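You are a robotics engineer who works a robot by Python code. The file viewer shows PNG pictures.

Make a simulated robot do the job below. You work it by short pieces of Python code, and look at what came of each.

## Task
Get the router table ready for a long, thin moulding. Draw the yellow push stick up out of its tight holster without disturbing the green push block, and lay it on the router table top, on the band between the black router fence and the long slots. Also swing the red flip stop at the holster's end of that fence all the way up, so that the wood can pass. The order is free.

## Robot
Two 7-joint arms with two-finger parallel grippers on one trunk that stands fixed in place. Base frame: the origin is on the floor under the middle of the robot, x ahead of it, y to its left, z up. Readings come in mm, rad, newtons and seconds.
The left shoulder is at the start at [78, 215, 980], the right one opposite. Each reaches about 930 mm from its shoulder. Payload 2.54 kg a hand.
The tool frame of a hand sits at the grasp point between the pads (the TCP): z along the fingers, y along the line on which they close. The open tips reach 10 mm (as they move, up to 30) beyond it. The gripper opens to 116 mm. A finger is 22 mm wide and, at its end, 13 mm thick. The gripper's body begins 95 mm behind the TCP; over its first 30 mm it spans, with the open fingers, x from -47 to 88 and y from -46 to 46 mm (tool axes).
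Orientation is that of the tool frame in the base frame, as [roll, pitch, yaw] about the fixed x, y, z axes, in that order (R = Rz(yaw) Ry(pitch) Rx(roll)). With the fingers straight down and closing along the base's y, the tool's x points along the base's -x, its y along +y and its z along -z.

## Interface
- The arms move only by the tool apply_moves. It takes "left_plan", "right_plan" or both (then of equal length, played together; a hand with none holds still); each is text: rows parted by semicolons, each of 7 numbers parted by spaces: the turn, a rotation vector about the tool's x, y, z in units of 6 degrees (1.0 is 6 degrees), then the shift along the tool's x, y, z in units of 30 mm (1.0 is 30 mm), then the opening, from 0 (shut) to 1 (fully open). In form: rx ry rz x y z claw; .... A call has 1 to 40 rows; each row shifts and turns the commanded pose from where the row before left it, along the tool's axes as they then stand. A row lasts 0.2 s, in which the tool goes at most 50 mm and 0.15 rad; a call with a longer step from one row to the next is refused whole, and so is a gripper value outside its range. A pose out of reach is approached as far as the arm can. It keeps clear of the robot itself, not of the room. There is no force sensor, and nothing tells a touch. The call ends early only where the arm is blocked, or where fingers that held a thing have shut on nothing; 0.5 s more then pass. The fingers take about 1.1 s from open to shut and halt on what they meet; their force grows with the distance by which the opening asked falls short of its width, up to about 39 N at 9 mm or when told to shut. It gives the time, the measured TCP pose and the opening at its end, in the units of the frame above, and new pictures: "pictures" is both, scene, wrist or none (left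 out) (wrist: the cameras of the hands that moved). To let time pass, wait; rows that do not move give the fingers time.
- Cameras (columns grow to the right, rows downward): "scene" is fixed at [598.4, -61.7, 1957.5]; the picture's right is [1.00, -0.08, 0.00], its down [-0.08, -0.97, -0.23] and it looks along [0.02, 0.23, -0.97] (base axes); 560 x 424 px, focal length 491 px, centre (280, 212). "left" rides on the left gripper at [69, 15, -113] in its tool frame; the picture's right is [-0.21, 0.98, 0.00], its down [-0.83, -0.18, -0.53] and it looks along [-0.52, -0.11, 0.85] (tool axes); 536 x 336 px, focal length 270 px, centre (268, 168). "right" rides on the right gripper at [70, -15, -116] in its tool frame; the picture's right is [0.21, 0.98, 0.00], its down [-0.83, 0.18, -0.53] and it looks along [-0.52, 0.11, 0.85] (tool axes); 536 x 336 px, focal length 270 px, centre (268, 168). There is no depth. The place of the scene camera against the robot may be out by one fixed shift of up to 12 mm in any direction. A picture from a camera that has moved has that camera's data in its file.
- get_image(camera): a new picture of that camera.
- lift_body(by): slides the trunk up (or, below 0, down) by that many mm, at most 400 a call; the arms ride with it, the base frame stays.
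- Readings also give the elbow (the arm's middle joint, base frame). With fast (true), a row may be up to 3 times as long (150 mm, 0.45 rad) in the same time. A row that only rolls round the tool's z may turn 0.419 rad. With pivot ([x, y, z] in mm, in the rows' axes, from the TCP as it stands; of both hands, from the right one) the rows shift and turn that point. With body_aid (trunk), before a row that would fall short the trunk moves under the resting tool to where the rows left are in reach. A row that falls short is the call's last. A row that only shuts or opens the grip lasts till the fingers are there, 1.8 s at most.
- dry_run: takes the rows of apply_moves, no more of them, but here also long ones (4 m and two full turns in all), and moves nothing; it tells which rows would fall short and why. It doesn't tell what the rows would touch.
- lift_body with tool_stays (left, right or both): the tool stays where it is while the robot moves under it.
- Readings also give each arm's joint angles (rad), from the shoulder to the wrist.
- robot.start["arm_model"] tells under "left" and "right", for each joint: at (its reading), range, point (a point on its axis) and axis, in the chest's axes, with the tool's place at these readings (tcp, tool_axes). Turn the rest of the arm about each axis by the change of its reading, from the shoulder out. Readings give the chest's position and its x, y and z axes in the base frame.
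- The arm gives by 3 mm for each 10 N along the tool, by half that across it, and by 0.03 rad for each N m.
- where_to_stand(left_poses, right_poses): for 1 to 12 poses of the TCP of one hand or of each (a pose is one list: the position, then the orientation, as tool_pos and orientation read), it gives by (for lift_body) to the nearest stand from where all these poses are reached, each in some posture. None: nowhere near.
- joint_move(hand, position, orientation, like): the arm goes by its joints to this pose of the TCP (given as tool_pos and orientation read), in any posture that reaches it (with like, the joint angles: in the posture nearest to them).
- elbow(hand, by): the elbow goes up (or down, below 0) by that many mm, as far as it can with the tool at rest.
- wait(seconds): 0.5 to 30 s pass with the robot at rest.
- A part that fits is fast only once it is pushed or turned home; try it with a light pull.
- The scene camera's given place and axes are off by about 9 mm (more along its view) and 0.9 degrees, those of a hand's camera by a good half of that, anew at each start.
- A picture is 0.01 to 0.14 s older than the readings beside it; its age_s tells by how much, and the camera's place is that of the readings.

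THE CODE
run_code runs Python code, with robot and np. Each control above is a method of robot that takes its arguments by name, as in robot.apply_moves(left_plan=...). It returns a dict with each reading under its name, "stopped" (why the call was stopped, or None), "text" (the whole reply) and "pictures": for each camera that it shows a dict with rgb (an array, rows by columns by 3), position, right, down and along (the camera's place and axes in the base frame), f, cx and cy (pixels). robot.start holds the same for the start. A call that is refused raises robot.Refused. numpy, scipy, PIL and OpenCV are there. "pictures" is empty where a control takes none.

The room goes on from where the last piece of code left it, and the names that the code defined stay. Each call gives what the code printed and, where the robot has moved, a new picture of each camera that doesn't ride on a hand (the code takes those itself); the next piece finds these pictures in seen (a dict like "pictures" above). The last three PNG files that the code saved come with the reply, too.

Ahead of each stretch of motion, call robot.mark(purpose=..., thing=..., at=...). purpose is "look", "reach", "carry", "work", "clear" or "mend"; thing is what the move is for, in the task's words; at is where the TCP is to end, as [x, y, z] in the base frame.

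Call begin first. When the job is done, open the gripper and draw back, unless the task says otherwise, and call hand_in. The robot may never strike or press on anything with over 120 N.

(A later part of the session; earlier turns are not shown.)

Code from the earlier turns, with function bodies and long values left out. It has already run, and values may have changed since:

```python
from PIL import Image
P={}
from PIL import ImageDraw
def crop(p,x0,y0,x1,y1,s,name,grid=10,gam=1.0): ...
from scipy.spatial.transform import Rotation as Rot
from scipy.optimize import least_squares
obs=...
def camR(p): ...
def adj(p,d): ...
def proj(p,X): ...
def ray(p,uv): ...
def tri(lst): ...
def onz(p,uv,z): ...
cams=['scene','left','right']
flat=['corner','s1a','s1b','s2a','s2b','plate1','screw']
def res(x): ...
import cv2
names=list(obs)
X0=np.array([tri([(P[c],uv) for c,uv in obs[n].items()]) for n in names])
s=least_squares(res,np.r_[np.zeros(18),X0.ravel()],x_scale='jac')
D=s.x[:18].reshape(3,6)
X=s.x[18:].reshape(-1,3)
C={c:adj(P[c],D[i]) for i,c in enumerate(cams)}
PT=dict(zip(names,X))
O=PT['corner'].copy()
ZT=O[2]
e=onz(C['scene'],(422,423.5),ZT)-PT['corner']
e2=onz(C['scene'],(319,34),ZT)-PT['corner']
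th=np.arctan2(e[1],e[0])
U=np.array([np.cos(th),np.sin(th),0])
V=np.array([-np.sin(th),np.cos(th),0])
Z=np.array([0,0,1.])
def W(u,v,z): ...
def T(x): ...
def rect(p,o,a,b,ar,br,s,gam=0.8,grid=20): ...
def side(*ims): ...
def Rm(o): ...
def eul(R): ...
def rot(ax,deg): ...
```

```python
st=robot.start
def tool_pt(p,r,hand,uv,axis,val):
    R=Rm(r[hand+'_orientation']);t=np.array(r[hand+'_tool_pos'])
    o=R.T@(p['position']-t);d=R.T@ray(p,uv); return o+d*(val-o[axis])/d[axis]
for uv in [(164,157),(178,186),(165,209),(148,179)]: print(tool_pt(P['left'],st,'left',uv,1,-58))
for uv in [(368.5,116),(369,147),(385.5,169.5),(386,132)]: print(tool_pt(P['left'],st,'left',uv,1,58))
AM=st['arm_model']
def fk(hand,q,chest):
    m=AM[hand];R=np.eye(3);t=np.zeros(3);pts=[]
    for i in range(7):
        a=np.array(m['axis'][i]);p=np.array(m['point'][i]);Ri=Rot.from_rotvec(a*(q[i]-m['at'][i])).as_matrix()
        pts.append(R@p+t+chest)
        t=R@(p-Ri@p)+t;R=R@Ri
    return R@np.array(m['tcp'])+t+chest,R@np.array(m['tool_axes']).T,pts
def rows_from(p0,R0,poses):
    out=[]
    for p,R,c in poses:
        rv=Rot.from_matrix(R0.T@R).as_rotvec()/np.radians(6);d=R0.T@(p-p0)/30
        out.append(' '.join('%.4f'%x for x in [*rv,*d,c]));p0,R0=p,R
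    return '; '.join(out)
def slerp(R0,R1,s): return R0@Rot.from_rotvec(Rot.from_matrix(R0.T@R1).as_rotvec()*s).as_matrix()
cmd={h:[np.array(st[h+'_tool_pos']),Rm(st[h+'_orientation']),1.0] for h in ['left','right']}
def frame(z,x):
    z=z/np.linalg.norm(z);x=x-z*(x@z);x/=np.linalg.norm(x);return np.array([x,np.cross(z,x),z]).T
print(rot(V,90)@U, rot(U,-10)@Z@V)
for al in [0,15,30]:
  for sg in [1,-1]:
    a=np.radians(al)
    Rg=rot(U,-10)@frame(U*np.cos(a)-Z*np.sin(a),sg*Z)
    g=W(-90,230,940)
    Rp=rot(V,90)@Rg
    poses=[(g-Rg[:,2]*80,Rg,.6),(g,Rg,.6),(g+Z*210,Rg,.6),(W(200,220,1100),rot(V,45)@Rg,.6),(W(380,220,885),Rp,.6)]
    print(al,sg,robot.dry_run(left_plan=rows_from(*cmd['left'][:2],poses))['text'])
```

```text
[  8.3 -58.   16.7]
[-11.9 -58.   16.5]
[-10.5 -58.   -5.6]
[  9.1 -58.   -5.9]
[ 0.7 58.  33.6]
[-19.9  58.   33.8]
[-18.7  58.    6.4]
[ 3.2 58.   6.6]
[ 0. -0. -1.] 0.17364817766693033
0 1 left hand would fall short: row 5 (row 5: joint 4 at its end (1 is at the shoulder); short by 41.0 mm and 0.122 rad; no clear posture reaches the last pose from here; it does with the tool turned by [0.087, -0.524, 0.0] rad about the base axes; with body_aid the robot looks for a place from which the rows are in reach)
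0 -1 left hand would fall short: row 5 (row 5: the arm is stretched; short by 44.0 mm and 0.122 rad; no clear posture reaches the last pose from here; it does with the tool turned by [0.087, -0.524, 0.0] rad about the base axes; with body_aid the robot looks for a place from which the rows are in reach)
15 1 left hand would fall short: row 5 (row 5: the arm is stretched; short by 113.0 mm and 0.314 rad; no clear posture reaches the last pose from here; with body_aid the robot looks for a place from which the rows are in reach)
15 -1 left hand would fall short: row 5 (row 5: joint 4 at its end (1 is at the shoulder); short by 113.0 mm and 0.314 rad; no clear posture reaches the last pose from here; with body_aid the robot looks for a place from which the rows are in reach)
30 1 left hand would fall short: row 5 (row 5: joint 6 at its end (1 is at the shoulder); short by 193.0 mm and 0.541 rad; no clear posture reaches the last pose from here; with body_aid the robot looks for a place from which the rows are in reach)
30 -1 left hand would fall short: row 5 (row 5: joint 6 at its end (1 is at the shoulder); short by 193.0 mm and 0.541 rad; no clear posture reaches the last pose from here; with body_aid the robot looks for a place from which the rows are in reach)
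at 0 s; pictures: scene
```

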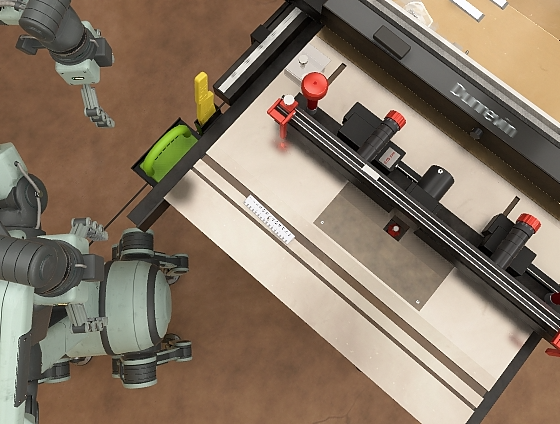

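```python
for uv,x in [((164,157),11),((178,186),-11),((165,209),-11),((148,179),11),((368.5,116),11),((369,147),-11),((385.5,169.5),-11),((386,132),11)]: print(tool_pt(P['left'],st,'left',uv,0,x))
for al in [20,30,45]:
  for sg in [1,-1]:
    a=np.radians(al)
    Rg=rot(U,-10)@frame(-U*np.cos(a)-Z*np.sin(a),sg*Z)
    g=W(-68,230,945)
    Rp=rot(V,-90)@Rg
    poses=[(g-Rg[:,2]*80,Rg,.6),(g,Rg,.6),(g+Z*100,Rg,.6),(g+Z*160,Rg,.6),(g+Z*210,rot(V,-10)@Rg,.6),(W(50,220,1080),rot(V,-45)@Rg,.6),(W(220,220,885),Rp,.6)]
    print(al,sg,robot.dry_run(left_plan=rows_from(*cmd['left'][:2],poses))['text'])
for h in ['left','right']:
  for sg in [1,-1]:
    R0=frame(-Z,sg*V)
    poses=[(W(100,150,1100),rot(U,30)@R0,.3),(W(114,275,890),rot(U,60)@R0,.3),(W(114,245,935),rot(U,25)@R0,.3),(W(114,250,1000),rot(U,0)@R0,.3),(W(114,270,1030),rot(U,-15)@R0,.3)]
    print(h,sg,(rot(U,60)@R0)[:,2]@V,robot.dry_run(**{h+'_plan':rows_from(*cmd[h][:2],poses)})['text'])
```

```text
[ 11.  -54.7  10.8]
[-11.  -57.2  15.1]
[-11.  -58.4  -4.9]
[ 11.  -55.7  -9.3]
[11.  51.4 11.4]
[-11.   53.6  19.1]
[-11.   54.1  -4.1]
[11.  52.8 -7.7]
20 1 left hand would fall short: row 1, 2, 3, 4, 5, 6, 7 (row 1: joint 2, 6 at its end (1 is at the shoulder); short by 175.0 mm and 0.977 rad; another posture of the arm reaches the last pose; with body_aid the robot looks for a place from which the rows are in reach)
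20 -1 left hand would fall short: row 1, 2, 3, 4, 5, 6, 7 (row 1: joint 2, 6 at its end (1 is at the shoulder); short by 115.0 mm and 1.047 rad; another posture of the arm reaches the last pose; with body_aid the robot looks for a place from which the rows are in reach)
30 1 left hand would fall short: row 1, 2, 3, 4, 5, 6 (row 1: joint 2, 6 at its end (1 is at the shoulder); short by 153.0 mm and 0.803 rad; another posture of the arm reaches the last pose; with body_aid the robot looks for a place from which the rows are in reach)
30 -1 left hand would fall short: row 1, 2, 3, 4, 5, 6, 7 (row 1: joint 2, 6 at its end (1 is at the shoulder); short by 102.0 mm and 0.942 rad; another posture of the arm reaches the last pose; with body_aid the robot looks for a place from which the rows are in reach)
45 1 left hand would fall short: row 1, 2, 3, 4, 5, 6 (row 1: joint 2, 6 at its end (1 is at the shoulder); short by 106.0 mm and 0.506 rad; another posture of the arm reaches the last pose; with body_aid the robot looks for a place from which the rows are in reach)
45 -1 left hand would fall short: row 1, 2, 3, 4, 5, 6 (row 1: joint 2, 6 at its end (1 is at the shoulder); short by 71.0 mm and 0.698 rad; another posture of the arm reaches the last pose; with body_aid the robot looks for a place from which the rows are in reach)
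left 1 0.8660254037844386 left hand would fall short: row 5 (row 5: joint 2, 6 at its end (1 is at the shoulder); short by 11.0 mm and 0.087 rad; another posture of the arm reaches the last pose; with body_aid the robot looks for a place from which the rows are in reach)
left -1 0.8660254037844386 left hand would fall short: row 5 (row 5: joint 2, 6 at its end (1 is at the shoulder); short by 12.0 mm and 0.087 rad; another posture of the arm reaches the last pose; with body_aid the robot looks for a place from which the rows are in reach)
right 1 0.8660254037844386 right hand would fall short: row 2, 3, 4, 5 (row 2: the arm would meet the robot's body; short by 39.0 mm and 0.087 rad; no clear posture reaches the last pose from here; with body_aid the robot looks for a place from which the rows are in reach)
right -1 0.8660254037844386 right hand would fall short: row 3, 4, 5 (row 3: joint 2 at its end (1 is at the shoulder); short by 4.0 mm and 0.052 rad; no clear posture reaches the last pose from here; with body_aid the robot looks for a place from which the rows are in reach)
at 0 s; pictures: scene
```

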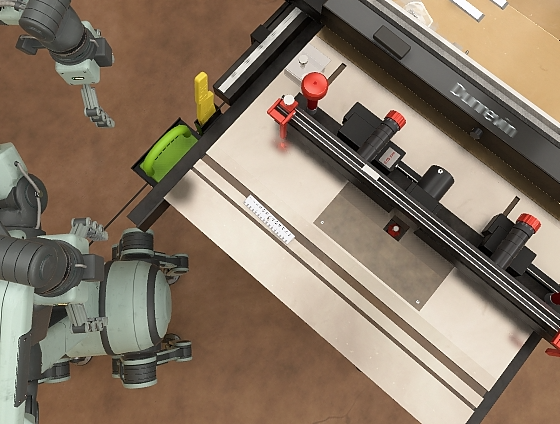

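```python
for al in [0,-10]:
  for up in [280,310,340]:
    sg=1
    a=np.radians(al)
    Rg=rot(U,-10)@frame(U*np.cos(a)-Z*np.sin(a),sg*Z)
    g=W(-95,230,940)
    Rp=rot(V,90)@Rg
    poses=[(g-Rg[:,2]*80,Rg,.6),(g,Rg,.6),(g+Z*210,Rg,.6),(W(170,220,1100),rot(V,45)@Rg,.6),(W(up,215,885),Rp,.6),(W(up,215,935),Rp,.6)]
    print(al,up,robot.dry_run(left_plan=rows_from(*cmd['left'][:2],poses))['text'])
poses=poses[:4]+[(W(300,215,885),Rp,.6)]
for sg in [1,-1]:
    R0=frame(-Z,sg*V)
    ps=poses+[(W(114,220,960),rot(U,40)@R0,.3),(W(114,275,895),rot(U,40)@R0,.3),(W(114,245,935),rot(U,20)@R0,.3),(W(114,250,1000),rot(U,0)@R0,.3),(W(114,270,1030),rot(U,0)@R0,.3)]
    print(sg,robot.dry_run(left_plan=rows_from(*cmd['left'][:2],ps))['text'])
# option C
al=25;a=np.radians(al)
Rg=rot(U,-10)@frame(U*np.cos(a)-Z*np.sin(a),-Z)
Rp=rot(Z,180)@rot(V,90)@Rg
poses=[(g-Rg[:,2]*80,Rg,.6),(g,Rg,.6),(g+Z*210,Rg,.6),(W(50,220,1130),slerp(Rg,Rp,.5),.6),(W(230,215,885),Rp,.6)]
print('C',robot.dry_run(left_plan=rows_from(*cmd['left'][:2],poses))['text'])
```

```text
0 280 every row is in reach
0 310 every row is in reach
0 340 left hand would fall short: row 6 (row 6: the arm is stretched; short by 46.0 mm and 0.0 rad; no clear posture reaches the last pose from here; it does with the tool turned by [0.087, -0.524, 0.0] rad about the base axes; with body_aid the robot looks for a place from which the rows are in reach)
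-10 280 every row is in reach
-10 310 every row is in reach
-10 340 every row is in reach
1 left hand would fall short: row 6, 7, 8, 9, 10 (row 6: joint 3, 7 at its end (1 is at the shoulder); short by 182.0 mm and 1.361 rad; another posture of the arm reaches the last pose; with body_aid the robot looks for a place from which the rows are in reach)
-1 every row is in reach
C every row is in reach
at 0 s; pictures: scene
```

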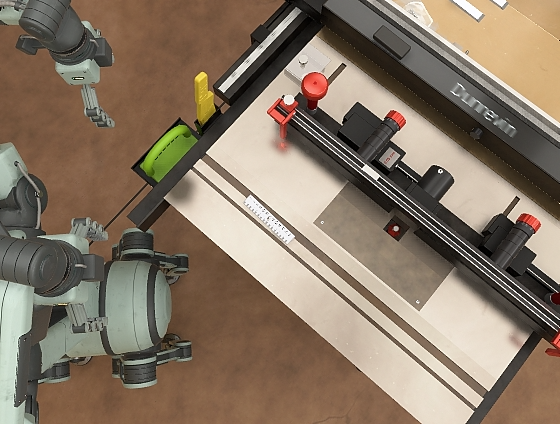

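```python
LOG=[]
def ease(n):
    t=np.arange(1,n+1)/n; 
    w=np.minimum(1,np.minimum(np.arange(n)+.8,np.arange(n)[::-1]+.8)/2.5); return np.cumsum(w)/w.sum()
def line(h,p1,R1,c1,n,via=None,start=None):
    p0,R0,c0=start or cmd[h]; out=[]
    for s in ease(n):
        p=p0+(p1-p0)*s if via is None else (1-s)**2*p0+2*s*(1-s)*via+s*s*p1
        out.append((p,slerp(R0,R1,s),c0+(c1-c0)*s))
    return out
def go(h,poses,pics='both',dry=False,**kw):
    rows=rows_from(*cmd[h][:2],poses)
    d=robot.dry_run(**{h+'_plan':rows})['text']
    if dry or 'every row' not in d: print(d); return None
    r=robot.apply_moves(**{h+'_plan':rows},pictures=pics,**kw)
    cmd[h]=list(poses[-1]); LOG.append(r)
    print(r['text'])
    print('table',T(r[h+'_tool_pos']),'err',np.array(r[h+'_tool_pos'])-cmd[h][0],np.degrees(Rot.from_matrix(Rm(r[h+'_orientation'])@cmd[h][1].T).as_rotvec()))
    return r
def show(p,name,s=2): im=Image.fromarray(p['rgb']); im.resize((im.width*s,im.height*s),Image.LANCZOS).save(name)
a=np.radians(-5)
Rg=rot(U,-10)@frame(U*np.cos(a)-Z*np.sin(a),Z)
g=W(-95,230,938)
pre=g-Rg[:,2]*60
robot.mark(purpose='reach',thing='yellow push stick',at=pre.tolist())
r1=go('left',line('left',pre,Rg,0.45,22,via=W(-215,200,1010)))
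show(r1['pictures']['left'],'a.png')
```

```text
t: 5.0
left_tool_pos: [413.6, 490.7, 932.3]
left_orientation: [1.105, -1.376, 1.253]
left_opening: 51.6
left_joint angles: [2.274, 2.176, -2.039, 1.738, 2.796, -1.147, 1.916]
left_elbow: [-56.1, 512.7, 855.2]
right_tool_pos: [333.5, 14.2, 1212.2]
right_orientation: [3.14, -0.001, -3.14]
right_opening: 116.0
right_joint angles: [2.665, 0.218, -1.609, 1.272, -0.539, 2.007, -1.861]
right_elbow: [236.2, -271.9, 1288.1]
left joints allow a turn about the tool's z of: [5.236, -1.047]
trunk travel left (down, up): [-217.0, 72.0]
chest position: [48.6, 0.3, 980.3]
chest axes: [[1.0, 0.0, 0.0], [0.0, 1.0, 0.0], [0.0, 0.0, 1.0]]
table [-154.2  227.7  932.3] err [-0.6 -1.4 -0.6] [-0.  -0.1 -0. ]
at 5 s; pictures: scene, a.png
```

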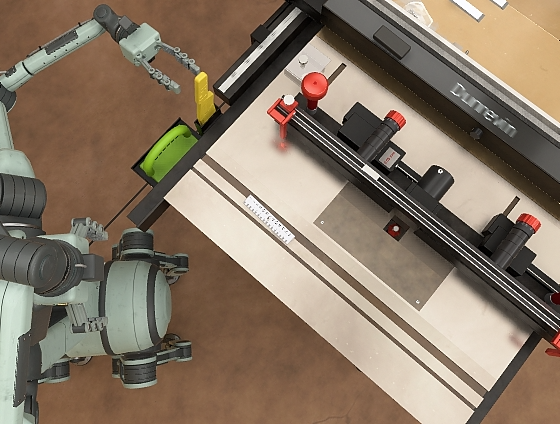

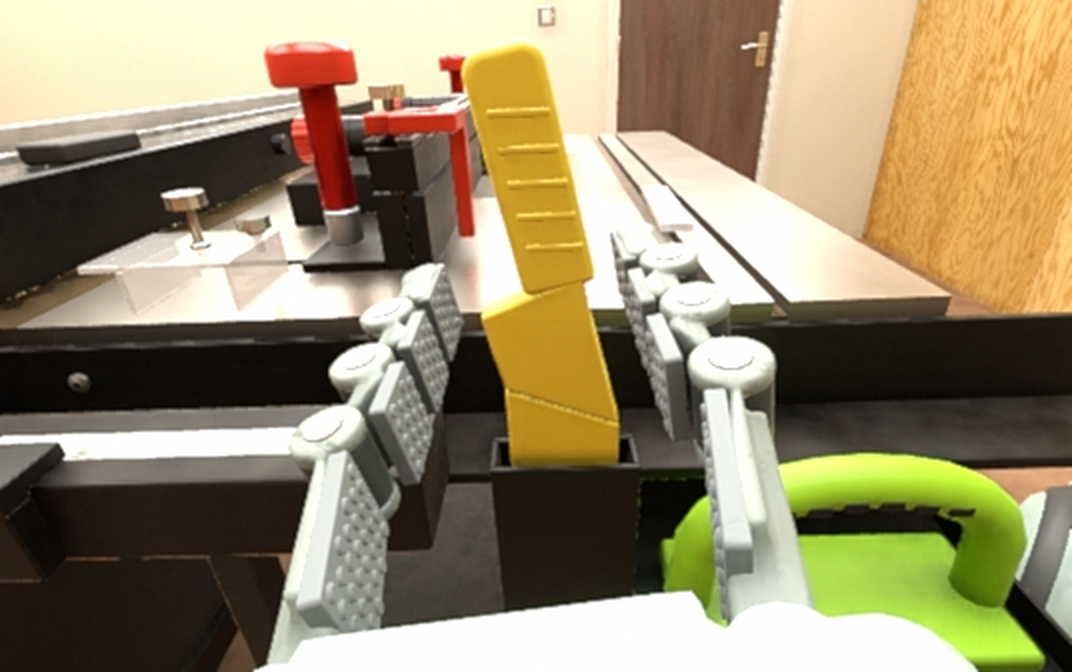

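```python
P['L1']=r1['pictures']['left']; P['S1']=r1['pictures']['scene']
crop(P['L1'],195,10,345,250,5,'a.png',gam=0.8)
crop(P['L1'],125,10,255,145,8,'b.png',gam=0.7)
crop(P['L1'],290,55,490,175,6,'c.png',gam=1.0)
```

```text
at 5 s; pictures: a.png, b.png, c.png
```

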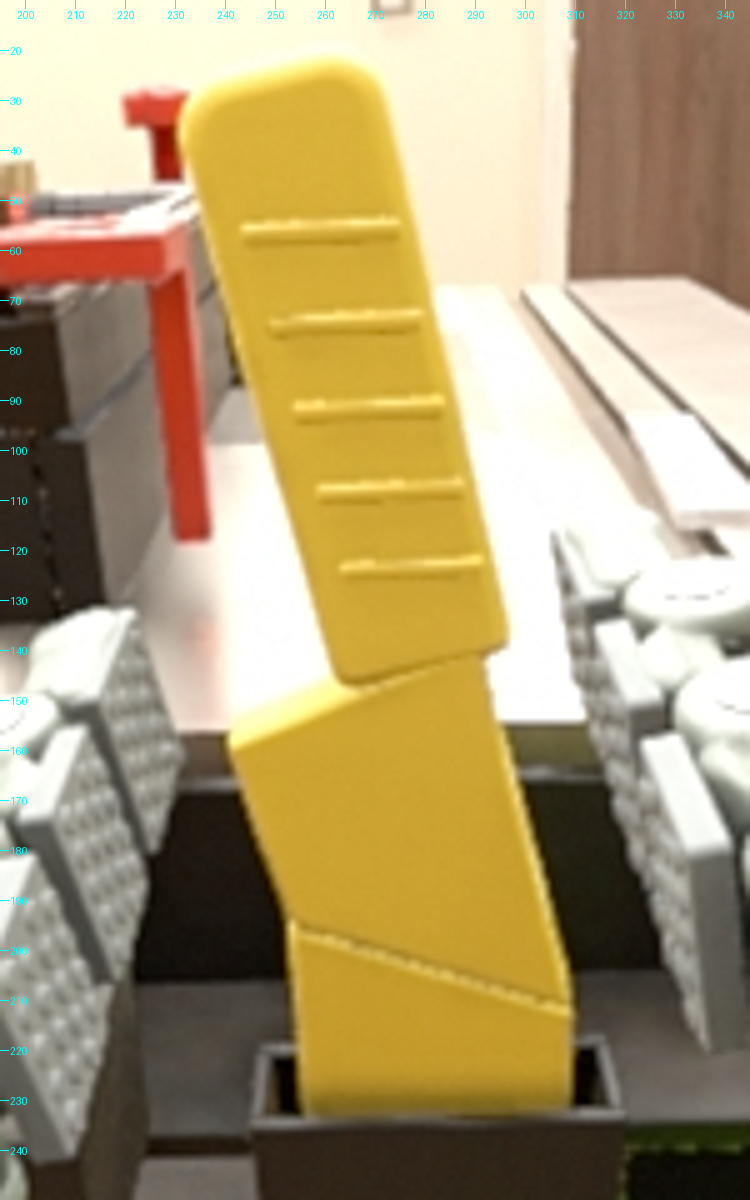

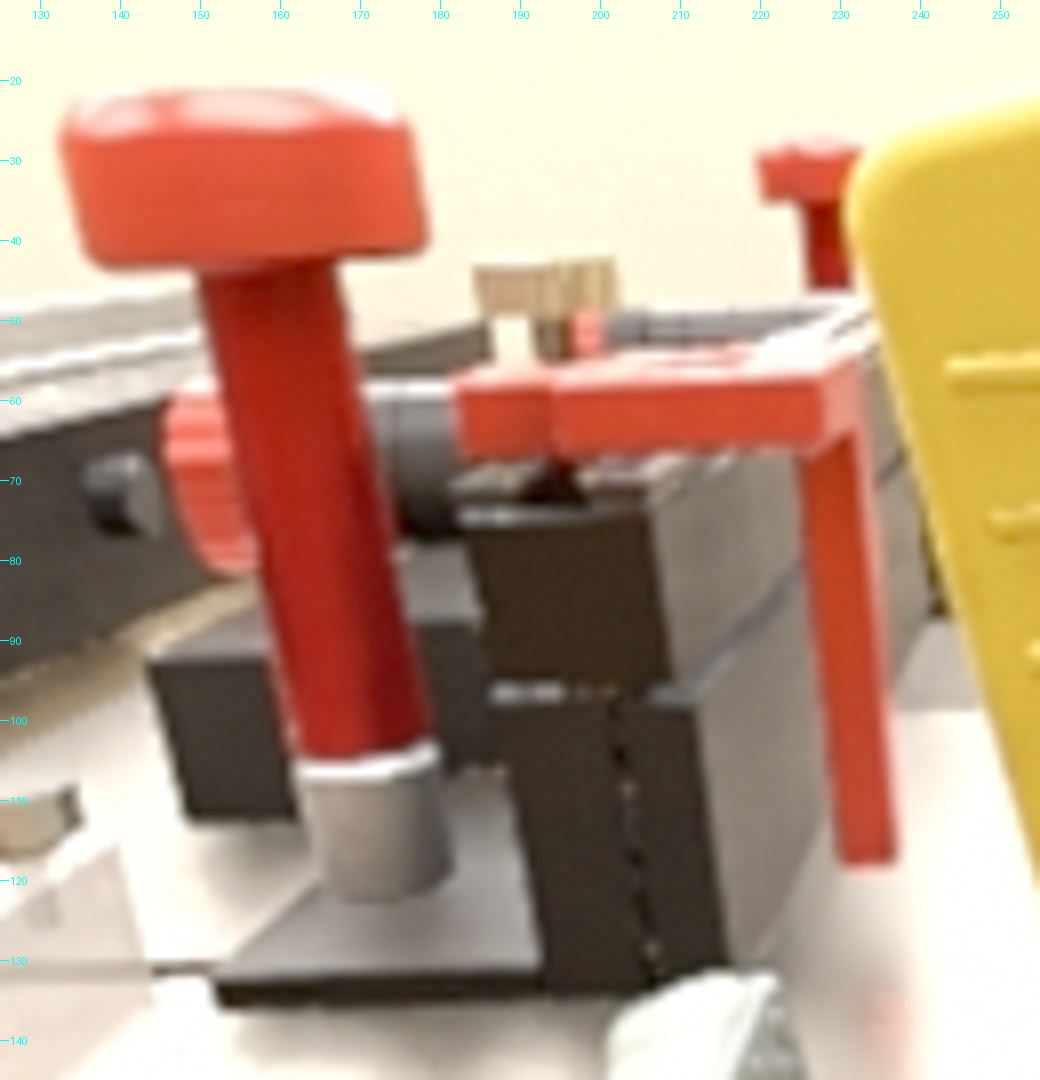

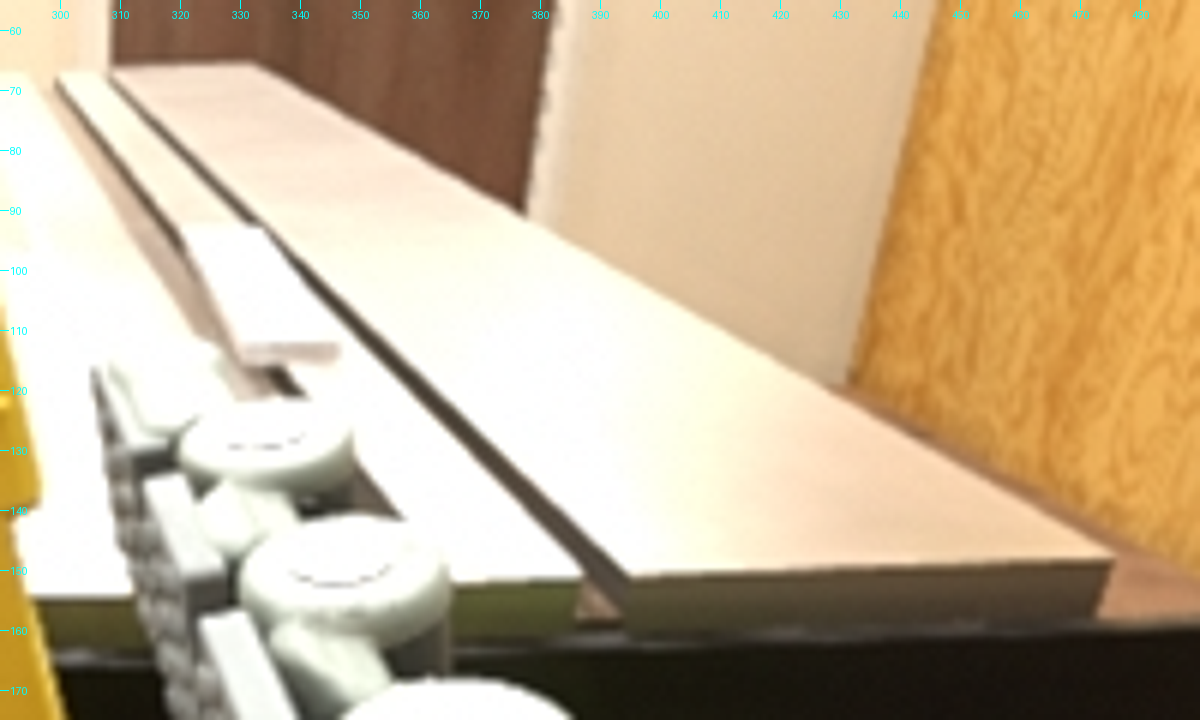

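```python
for n,uv in {'corner':(475.8,148.3),'s1a':(395.3,151),'s1b':(387.3,151.2),'hol1':(320,233.7),'hol2':(245.3,234.5),'ftip':(233.3,118),'fA':(228,56.8),'knob':(193,42.5),'fbase':(151.3,133)}.items(): obs[n]['L1']=uv
obs['far']={'L1':(332.3,65.2),'right':(83,259.5)}
obs['ru1']={'L1':(330.3,112),'scene':(250.3,194.4),'right':(338,187)}
obs['ru2']={'L1':(346.5,112),'scene':(243.3,202),'right':(333,177.5)}
obs['hol3']={'L1':(317,216.7),'scene':(201,129),'left':(304.5,128)}
obs['rib1']={'L1':(259,55.5),'left':(354,183.5)}
flat=['corner','s1a','s1b','s2a','s2b','plate1','screw','far']
MOUNT={'scene':0,'left':1,'right':2,'L1':1}
RD={'left':st,'L1':r1}
pads=[('left',[((164,157),1,-1),((178,186),-1,-1),((368.5,116),1,1),((369,147),-1,1)]),
('left',[((148,179),1,-1),((165,209),-1,-1),((386,132),1,1),((385.5,169.5),-1,1)]),
('L1',[((222,131.5),1,-1),((232,160),-1,-1),((305,116),1,1),((309,146),-1,1)]),
('L1',[((215,151),1,-1),((226.5,180.5),-1,-1),((308.5,130),1,1)])]
def adjc(p,d):
    q=dict(p);R0=camR(p);R=Rot.from_rotvec(d[3:]).as_matrix()@R0
    q['right'],q['down'],q['along']=R;q['position']=np.array(p['position'])+d[:3]@R0;return q
def BA(verbose=True):
    global C,PT,D,O,U,V,ZT,PADS
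    names=list(obs);views=list(MOUNT);nv=len(views);npd=len(pads)
    X0=np.array([tri([(P[c],uv) for c,uv in obs[n].items()]) for n in names])
    def un(x):
        D=x[:18].reshape(3,6);E=x[18:18+6*nv].reshape(nv,6);k=18+6*nv
        return D,E,x[k:k+3*npd].reshape(-1,3),x[k+3*npd:].reshape(-1,3)
    def res(x):
        D,E,Q,X=un(x);r=[]
        C={c:adjc(P[c],D[MOUNT[c]]+E[i]) for i,c in enumerate(views)}
        for n,Xi in zip(names,X):
            for c,uv in obs[n].items(): r+=list((proj(C[c],Xi)-uv)/0.6)
        r+=list(D[0,:3]/9)+list(D[0,3:]/0.01)
        for i in (1,2): r+=list(D[i,:3]/4)+list(D[i,3:]/0.007)
        r+=list((E[:,:3]/0.7).ravel())+list((E[:,3:]/0.002).ravel())
        z=np.array([X[names.index(n),2] for n in flat]); r+=list((z-z.mean())/0.3)
        for (c,l),q in zip(pads,Q):
            rd=RD[c];R=Rm(rd['left_orientation']);t=np.array(rd['left_tool_pos']);cc=adjc(P[c],D[1])
            for uv,sx,sy in l: r+=list((proj(cc,t+R@(q*[sx,sy,1]))-uv)/1.5)
            r+=[(q[0]-11)/1,(q[1]-rd['left_opening']/2)/1.5]
        return np.array(r)
    s=least_squares(res,np.r_[np.zeros(18+6*nv),np.tile([11,40,10.],npd),X0.ravel()],x_scale='jac')
    D,E,PADS,X=un(s.x);C={c:adjc(P[c],D[MOUNT[c]]+E[i]) for i,c in enumerate(views)}
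    PT=dict(zip(names,X));O=PT['corner'].copy();ZT=O[2];O[2]=0
    e=PT['far']-PT['corner'];th=np.arctan2(e[1],e[0]);U=np.array([np.cos(th),np.sin(th),0]);V=np.array([-np.sin(th),np.cos(th),0])
    print('cost',s.cost,'th',np.degrees(th),'O',O,ZT);print(D[:,:3],np.degrees(D[:,3:]));print('pads',PADS)
    if verbose:
        for n in names: print(n,T(PT[n]),'%.1f'%max(np.abs(proj(C[c],PT[n])-uv).max() for c,uv in obs[n].items()))
BA()
uh=T(PT['hol1'])[0]
side(rect(C['L1'],W(uh+1,0,0),V,Z,(160,300),(780,1020),4,grid=10),rect(C['left'],W(uh+1,0,0),V,Z,(160,300),(780,1020),4,grid=10)).save('a.png')
```

```text
cost 40.548277172056906 th -45.07863788727301 O [356.9 224.4   0. ] 867.6368701278376
[[  1.3   9.3   9.7]
 [  1.5   4.2 -11.6]
 [  1.7  -1.6   0.1]] [[ 0.5  0.1  0. ]
 [-0.4 -0.2 -0.2]
 [ 0.  -0.3  0.1]]
pads [[ 10.   57.    8.7]
 [ 10.3  57.8 -13.2]
 [ 10.4  25.4  26.7]
 [ 10.5  25.6   3.8]]
corner [  0.    0.  867.6] 0.6
s1a [ -1.   89.  867.8] 0.6
s1b [ -0.3  97.7 867.8] 0.4
s2a [ -0.  122.1 867.8] 0.7
s2b [ -0.2 141.  867.8] 0.1
plate1 [294.7 176.4 867.9] 1.2
screw [308.3 189.4 867.7] 0.2
bit [443.1 287.  862.7] 0.0
rail1 [-58.6 -89.6 799.2] 0.6
rail2 [ -1.6 -89.4 855.4] 0.2
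tray1 [-154.     4.8  761.1] 0.2
tray2 [-153.5  184.8  763. ] 0.2
top [-76.4 236.3 999.3] 0.7
knob [ 95.4 322.3 985.6] 0.5
ftip [113.  283.  879.5] 0.8
fA [ 71.  276.1 967.8] 0.7
fB [116.3 277.4 969.3] 0.7
fC [ 72.7 317.5 968.9] 0.1
step [-78.8 250.  902.3] 0.2
junc [-75.7 208.  916.7] 0.2
hol1 [-87.6 185.4 827.8] 0.8
hol2 [-86.3 253.6 828.3] 0.6
fbase [ 69.3 391.7 877.3] 0.8
tube [-109.2  281.2  847.6] 0.5
far [792.2   0.  867.8] 0.2
ru1 [145.3 133.1 874.3] 0.4
ru2 [144.5 107.9 873.1] 0.3
hol3 [-65.4 184.6 829.6] 0.8
rib1 [-81.7 231.1 979.2] 0.9
at 5 s; pictures: a.png
```

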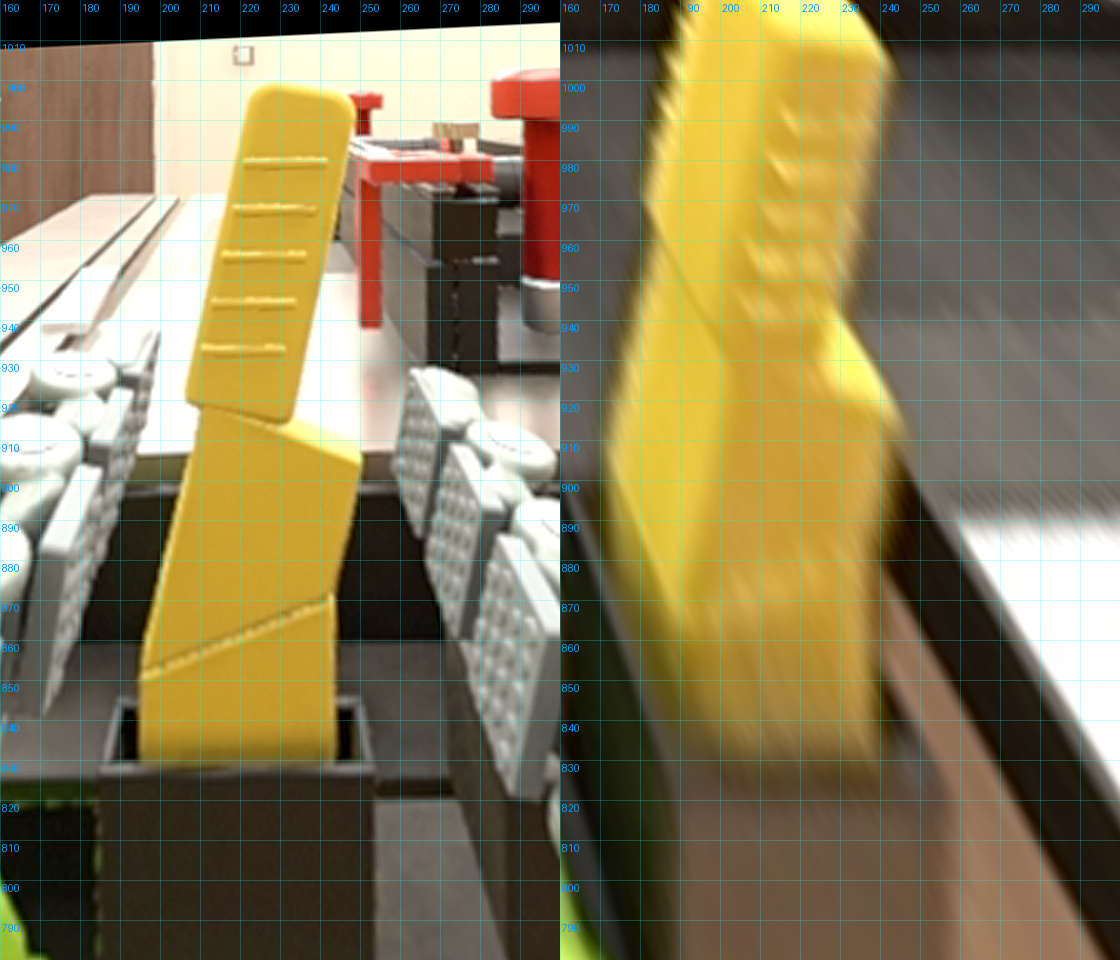

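```python
a=np.radians(-5)
Rg=rot(U,-12)@frame(U*np.cos(a)-Z*np.sin(a),Z)
tip=W(-70,224,942); g=tip-Rg[:,2]*29.3
print(T(g),T(cmd['left'][0]))
robot.mark(purpose='reach',thing='yellow push stick',at=g.tolist())
r2=go('left',line('left',g,Rg,0.36,6,via=g-Rg[:,2]*30))
P['L2']=r2['pictures']['left'];P['S2']=r2['pictures']['scene'];P['R2']=robot.get_image(camera='right')['pictures']['right']
show(P['L2'],'a.png');crop(P['S2'],150,40,240,140,9,'b.png');crop(P['R2'],436,130,536,240,8,'c.png')
```

```text
[-99.2 223.5 939.5] [-149.1  229.6  932.9]
t: 6.7
left_tool_pos: [445.3, 451.2, 939.7]
left_orientation: [1.186, -1.346, 1.178]
left_opening: 41.1
left_joint angles: [2.475, 2.199, -2.149, 1.841, 2.627, -1.044, 2.098]
left_elbow: [-33.8, 506.6, 821.7]
right_tool_pos: [333.6, 14.1, 1212.1]
right_orientation: [3.14, -0.001, -3.14]
right_opening: 116.0
right_joint angles: [2.667, 0.216, -1.609, 1.269, -0.539, 2.009, -1.861]
right_elbow: [236.1, -272.4, 1288.5]
left joints allow a turn about the tool's z of: [5.411, -1.047]
trunk travel left (down, up): [-217.0, 72.0]
chest position: [48.6, 0.3, 979.5]
chest axes: [[1.0, 0.0, 0.0], [0.0, 1.0, 0.0], [0.0, 0.0, 1.0]]
table [-98.2 222.8 939.7] err [ 0.2 -1.2  0.2] [ 0.1  0.  -0. ]
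at 7 s; pictures: scene, a.png, b.png, c.png
```

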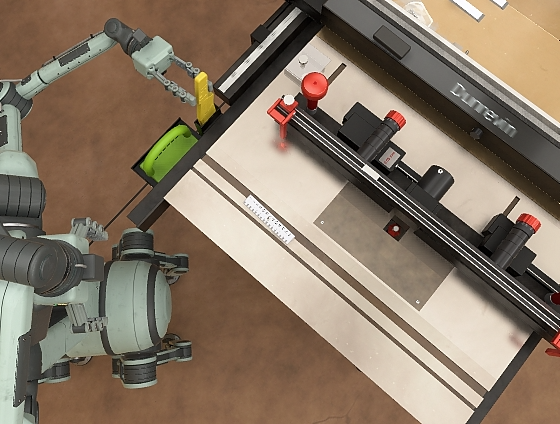

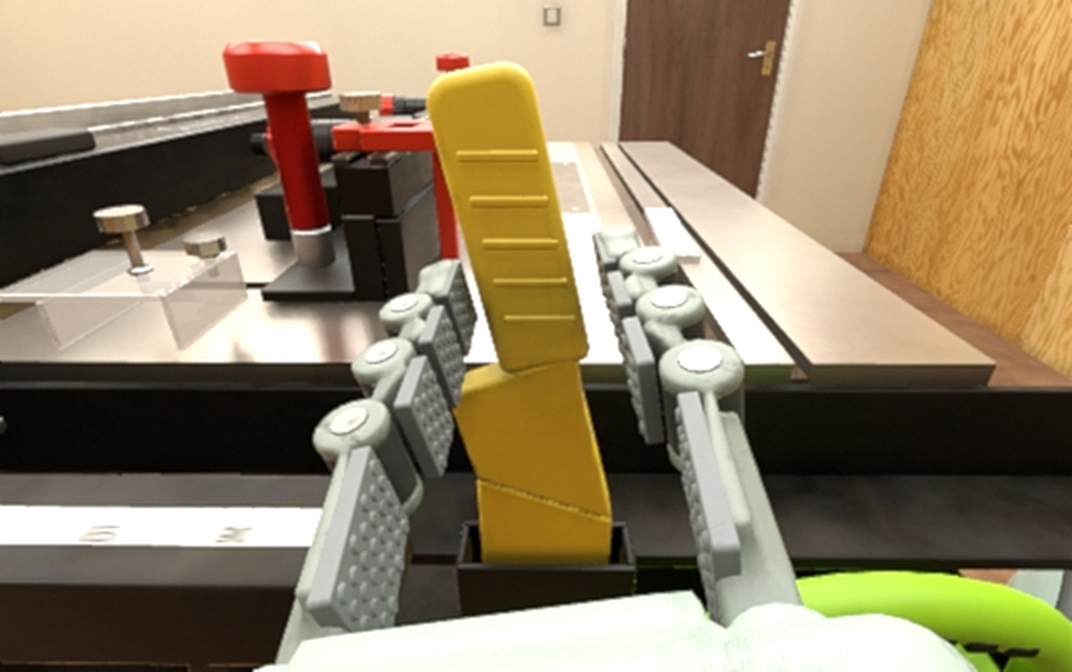

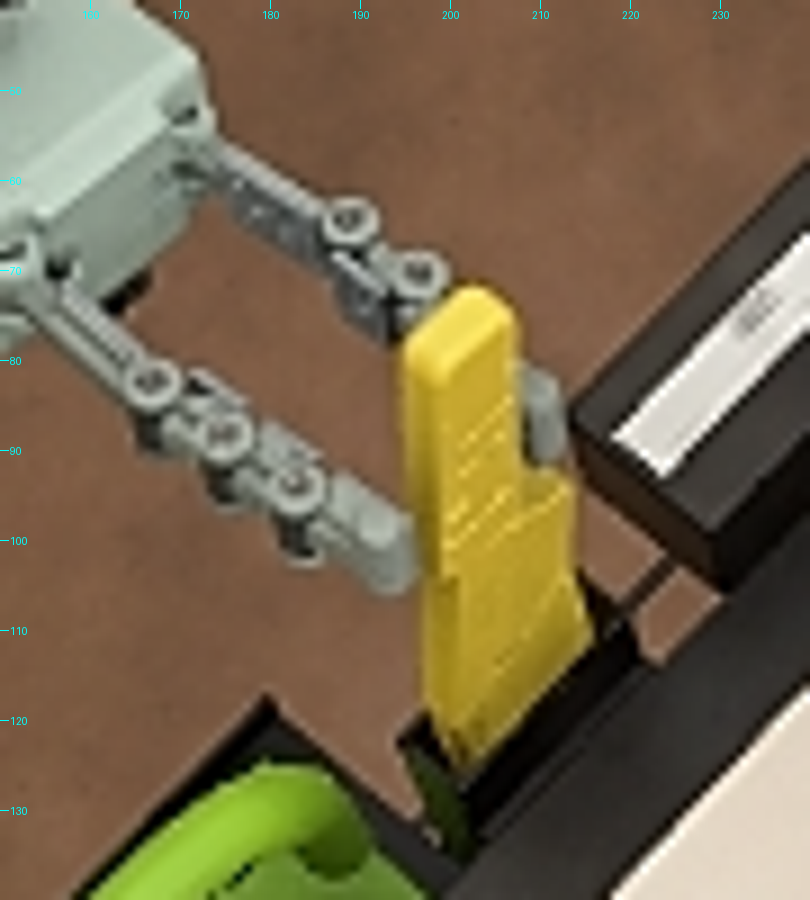

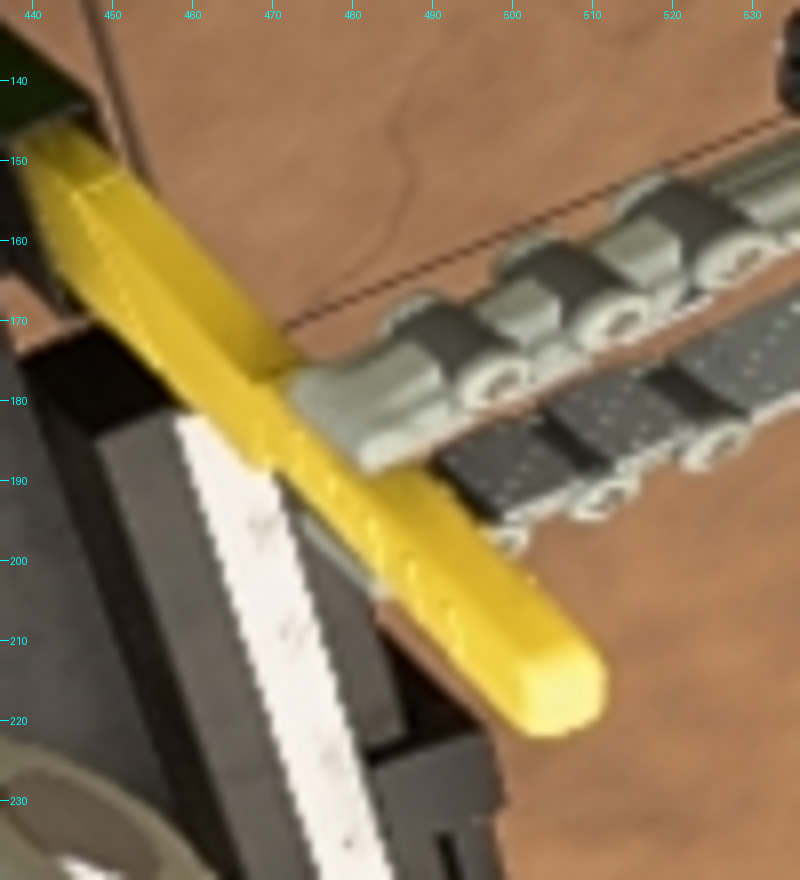

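```python
r3=go('left',[(g,Rg,0.0)],pics='wrist')
P['L3']=r3['pictures']['left'];show(P['L3'],'a.png')
if 20<r3['left_opening']<30:
    robot.mark(purpose='work',thing='yellow push stick',at=(g+Z*70).tolist())
    r4=go('left',line('left',g+Z*70,Rg,0,9))
    P['L4']=r4['pictures']['left'];show(P['L4'],'b.png')
    P['R4']=robot.get_image(camera='right')['pictures']['right'];crop(P['R4'],406,110,536,260,6,'c.png')
```

```text
t: 7.5
left_tool_pos: [445.2, 451.3, 939.8]
left_orientation: [1.186, -1.346, 1.178]
left_opening: 29.9
left_joint angles: [2.473, 2.199, -2.147, 1.841, 2.627, -1.044, 2.098]
left_elbow: [-33.8, 506.6, 821.7]
right_tool_pos: [333.7, 14.1, 1212.2]
right_orientation: [3.14, -0.001, -3.14]
right_opening: 116.0
right_joint angles: [2.667, 0.216, -1.609, 1.269, -0.539, 2.009, -1.861]
right_elbow: [236.1, -272.4, 1288.5]
left joints allow a turn about the tool's z of: [5.411, -1.047]
trunk travel left (down, up): [-217.0, 72.0]
chest position: [48.6, 0.3, 979.5]
chest axes: [[1.0, 0.0, 0.0], [0.0, 1.0, 0.0], [0.0, 0.0, 1.0]]
table [-98.4 222.8 939.8] err [ 0.1 -1.1  0.3] [ 0.1  0.  -0. ]
t: 9.6
left_tool_pos: [445.1, 451.8, 1009.7]
left_orientation: [1.193, -1.347, 1.172]
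left_opening: 29.9
left_joint angles: [2.449, 2.107, -1.998, 1.852, 2.634, -1.023, 2.257]
left_elbow: [-21.3, 523.5, 851.3]
right_tool_pos: [333.7, 14.2, 1212.1]
right_orientation: [3.14, -0.001, -3.14]
right_opening: 116.0
right_joint angles: [2.667, 0.216, -1.609, 1.269, -0.539, 2.007, -1.861]
right_elbow: [236.1, -272.4, 1288.5]
left joints allow a turn about the tool's z of: [5.411, -0.873]
trunk travel left (down, up): [-217.0, 72.0]
chest position: [48.7, 0.3, 979.6]
chest axes: [[1.0, 0.0, -0.0001], [0.0, 1.0, 0.0], [0.0001, 0.0, 1.0]]
table [ -98.8  223.  1009.7] err [-0.  -0.6  0.2] [0.2 0.1 0. ]
at 10 s; pictures: scene, a.png, b.png, c.png
```

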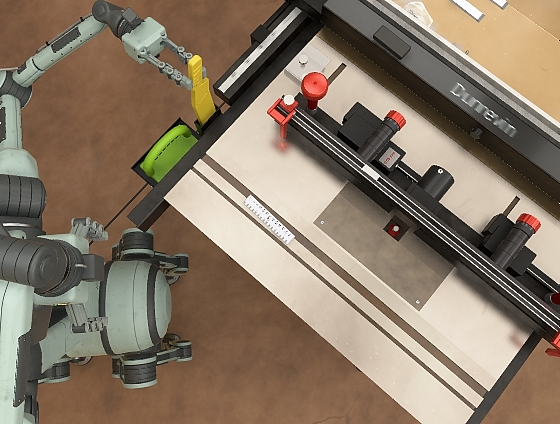

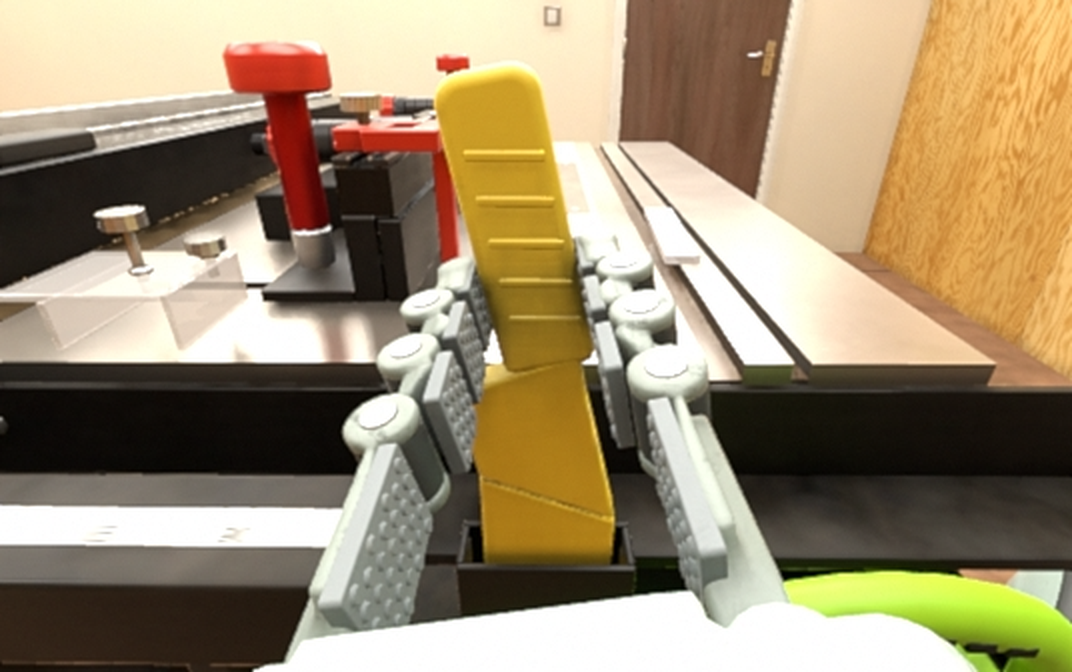

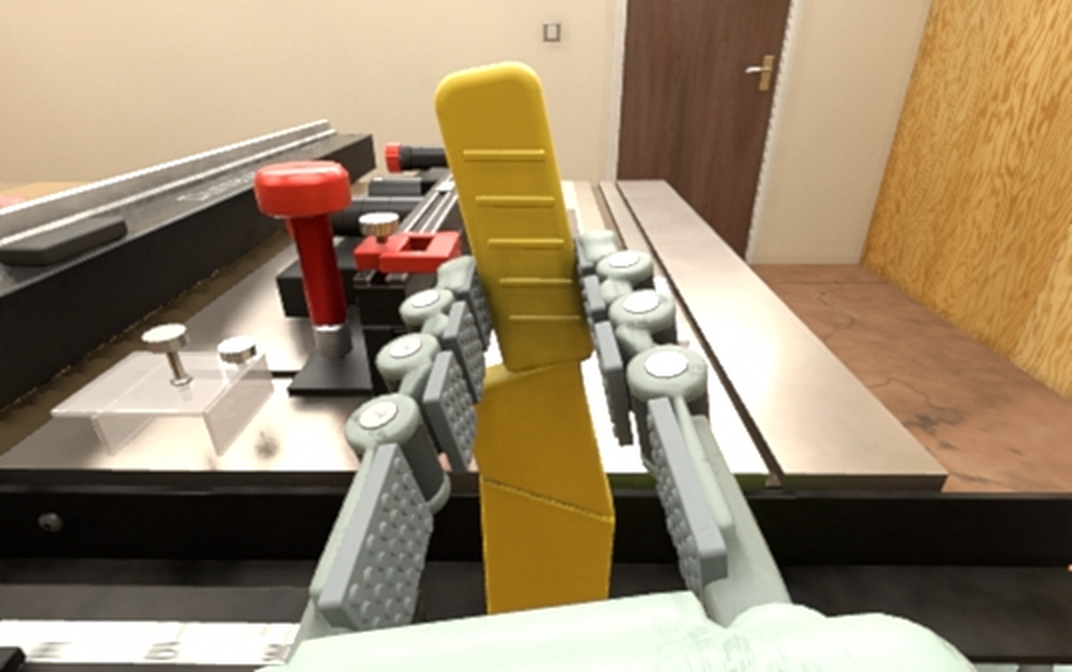

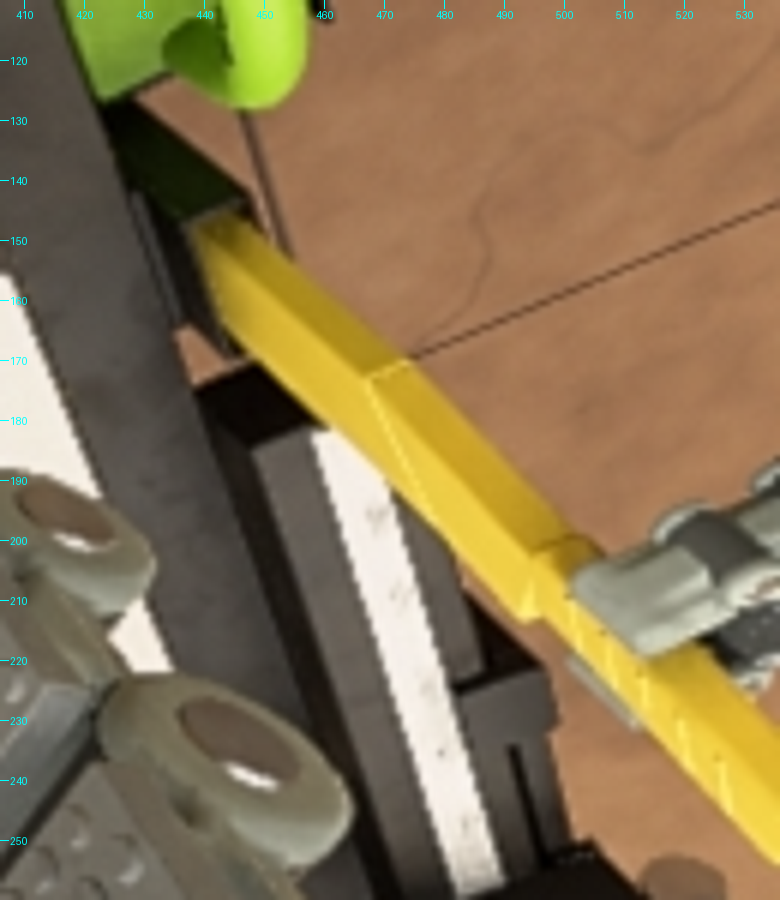

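```python
robot.mark(purpose='work',thing='yellow push stick',at=(g+Z*205).tolist())
r5=go('left',line('left',g+Z*205,Rg,0,10))
P['L5']=r5['pictures']['left'];show(P['L5'],'a.png');P['S5']=r5['pictures']['scene']
crop(P['S5'],150,0,250,140,7,'b.png')
P['R5']=robot.get_image(camera='right')['pictures']['right'];crop(P['R5'],406,110,536,260,6,'c.png')
```

```text
t: 12.0
left_tool_pos: [443.2, 451.7, 1145.8]
left_orientation: [1.158, -1.342, 1.206]
left_opening: 29.9
left_joint angles: [2.447, 1.895, -1.738, 1.77, 2.604, -1.03, 2.562]
left_elbow: [21.0, 553.4, 905.1]
right_tool_pos: [333.7, 14.2, 1212.1]
right_orientation: [3.14, -0.001, -3.14]
right_opening: 116.0
right_joint angles: [2.665, 0.216, -1.609, 1.271, -0.539, 2.007, -1.861]
right_elbow: [237.0, -269.5, 1289.3]
left joints allow a turn about the tool's z of: [5.76, -0.524]
trunk travel left (down, up): [-217.0, 72.0]
chest position: [48.6, 0.3, 980.0]
chest axes: [[1.0, 0.0, -0.0001], [0.0, 1.0, -0.0001], [0.0001, 0.0001, 1.0]]
table [-100.   221.6 1145.8] err [-1.9 -0.7  1.3] [-0.2 -0.2  0. ]
at 12 s; pictures: scene, a.png, b.png, c.png
```

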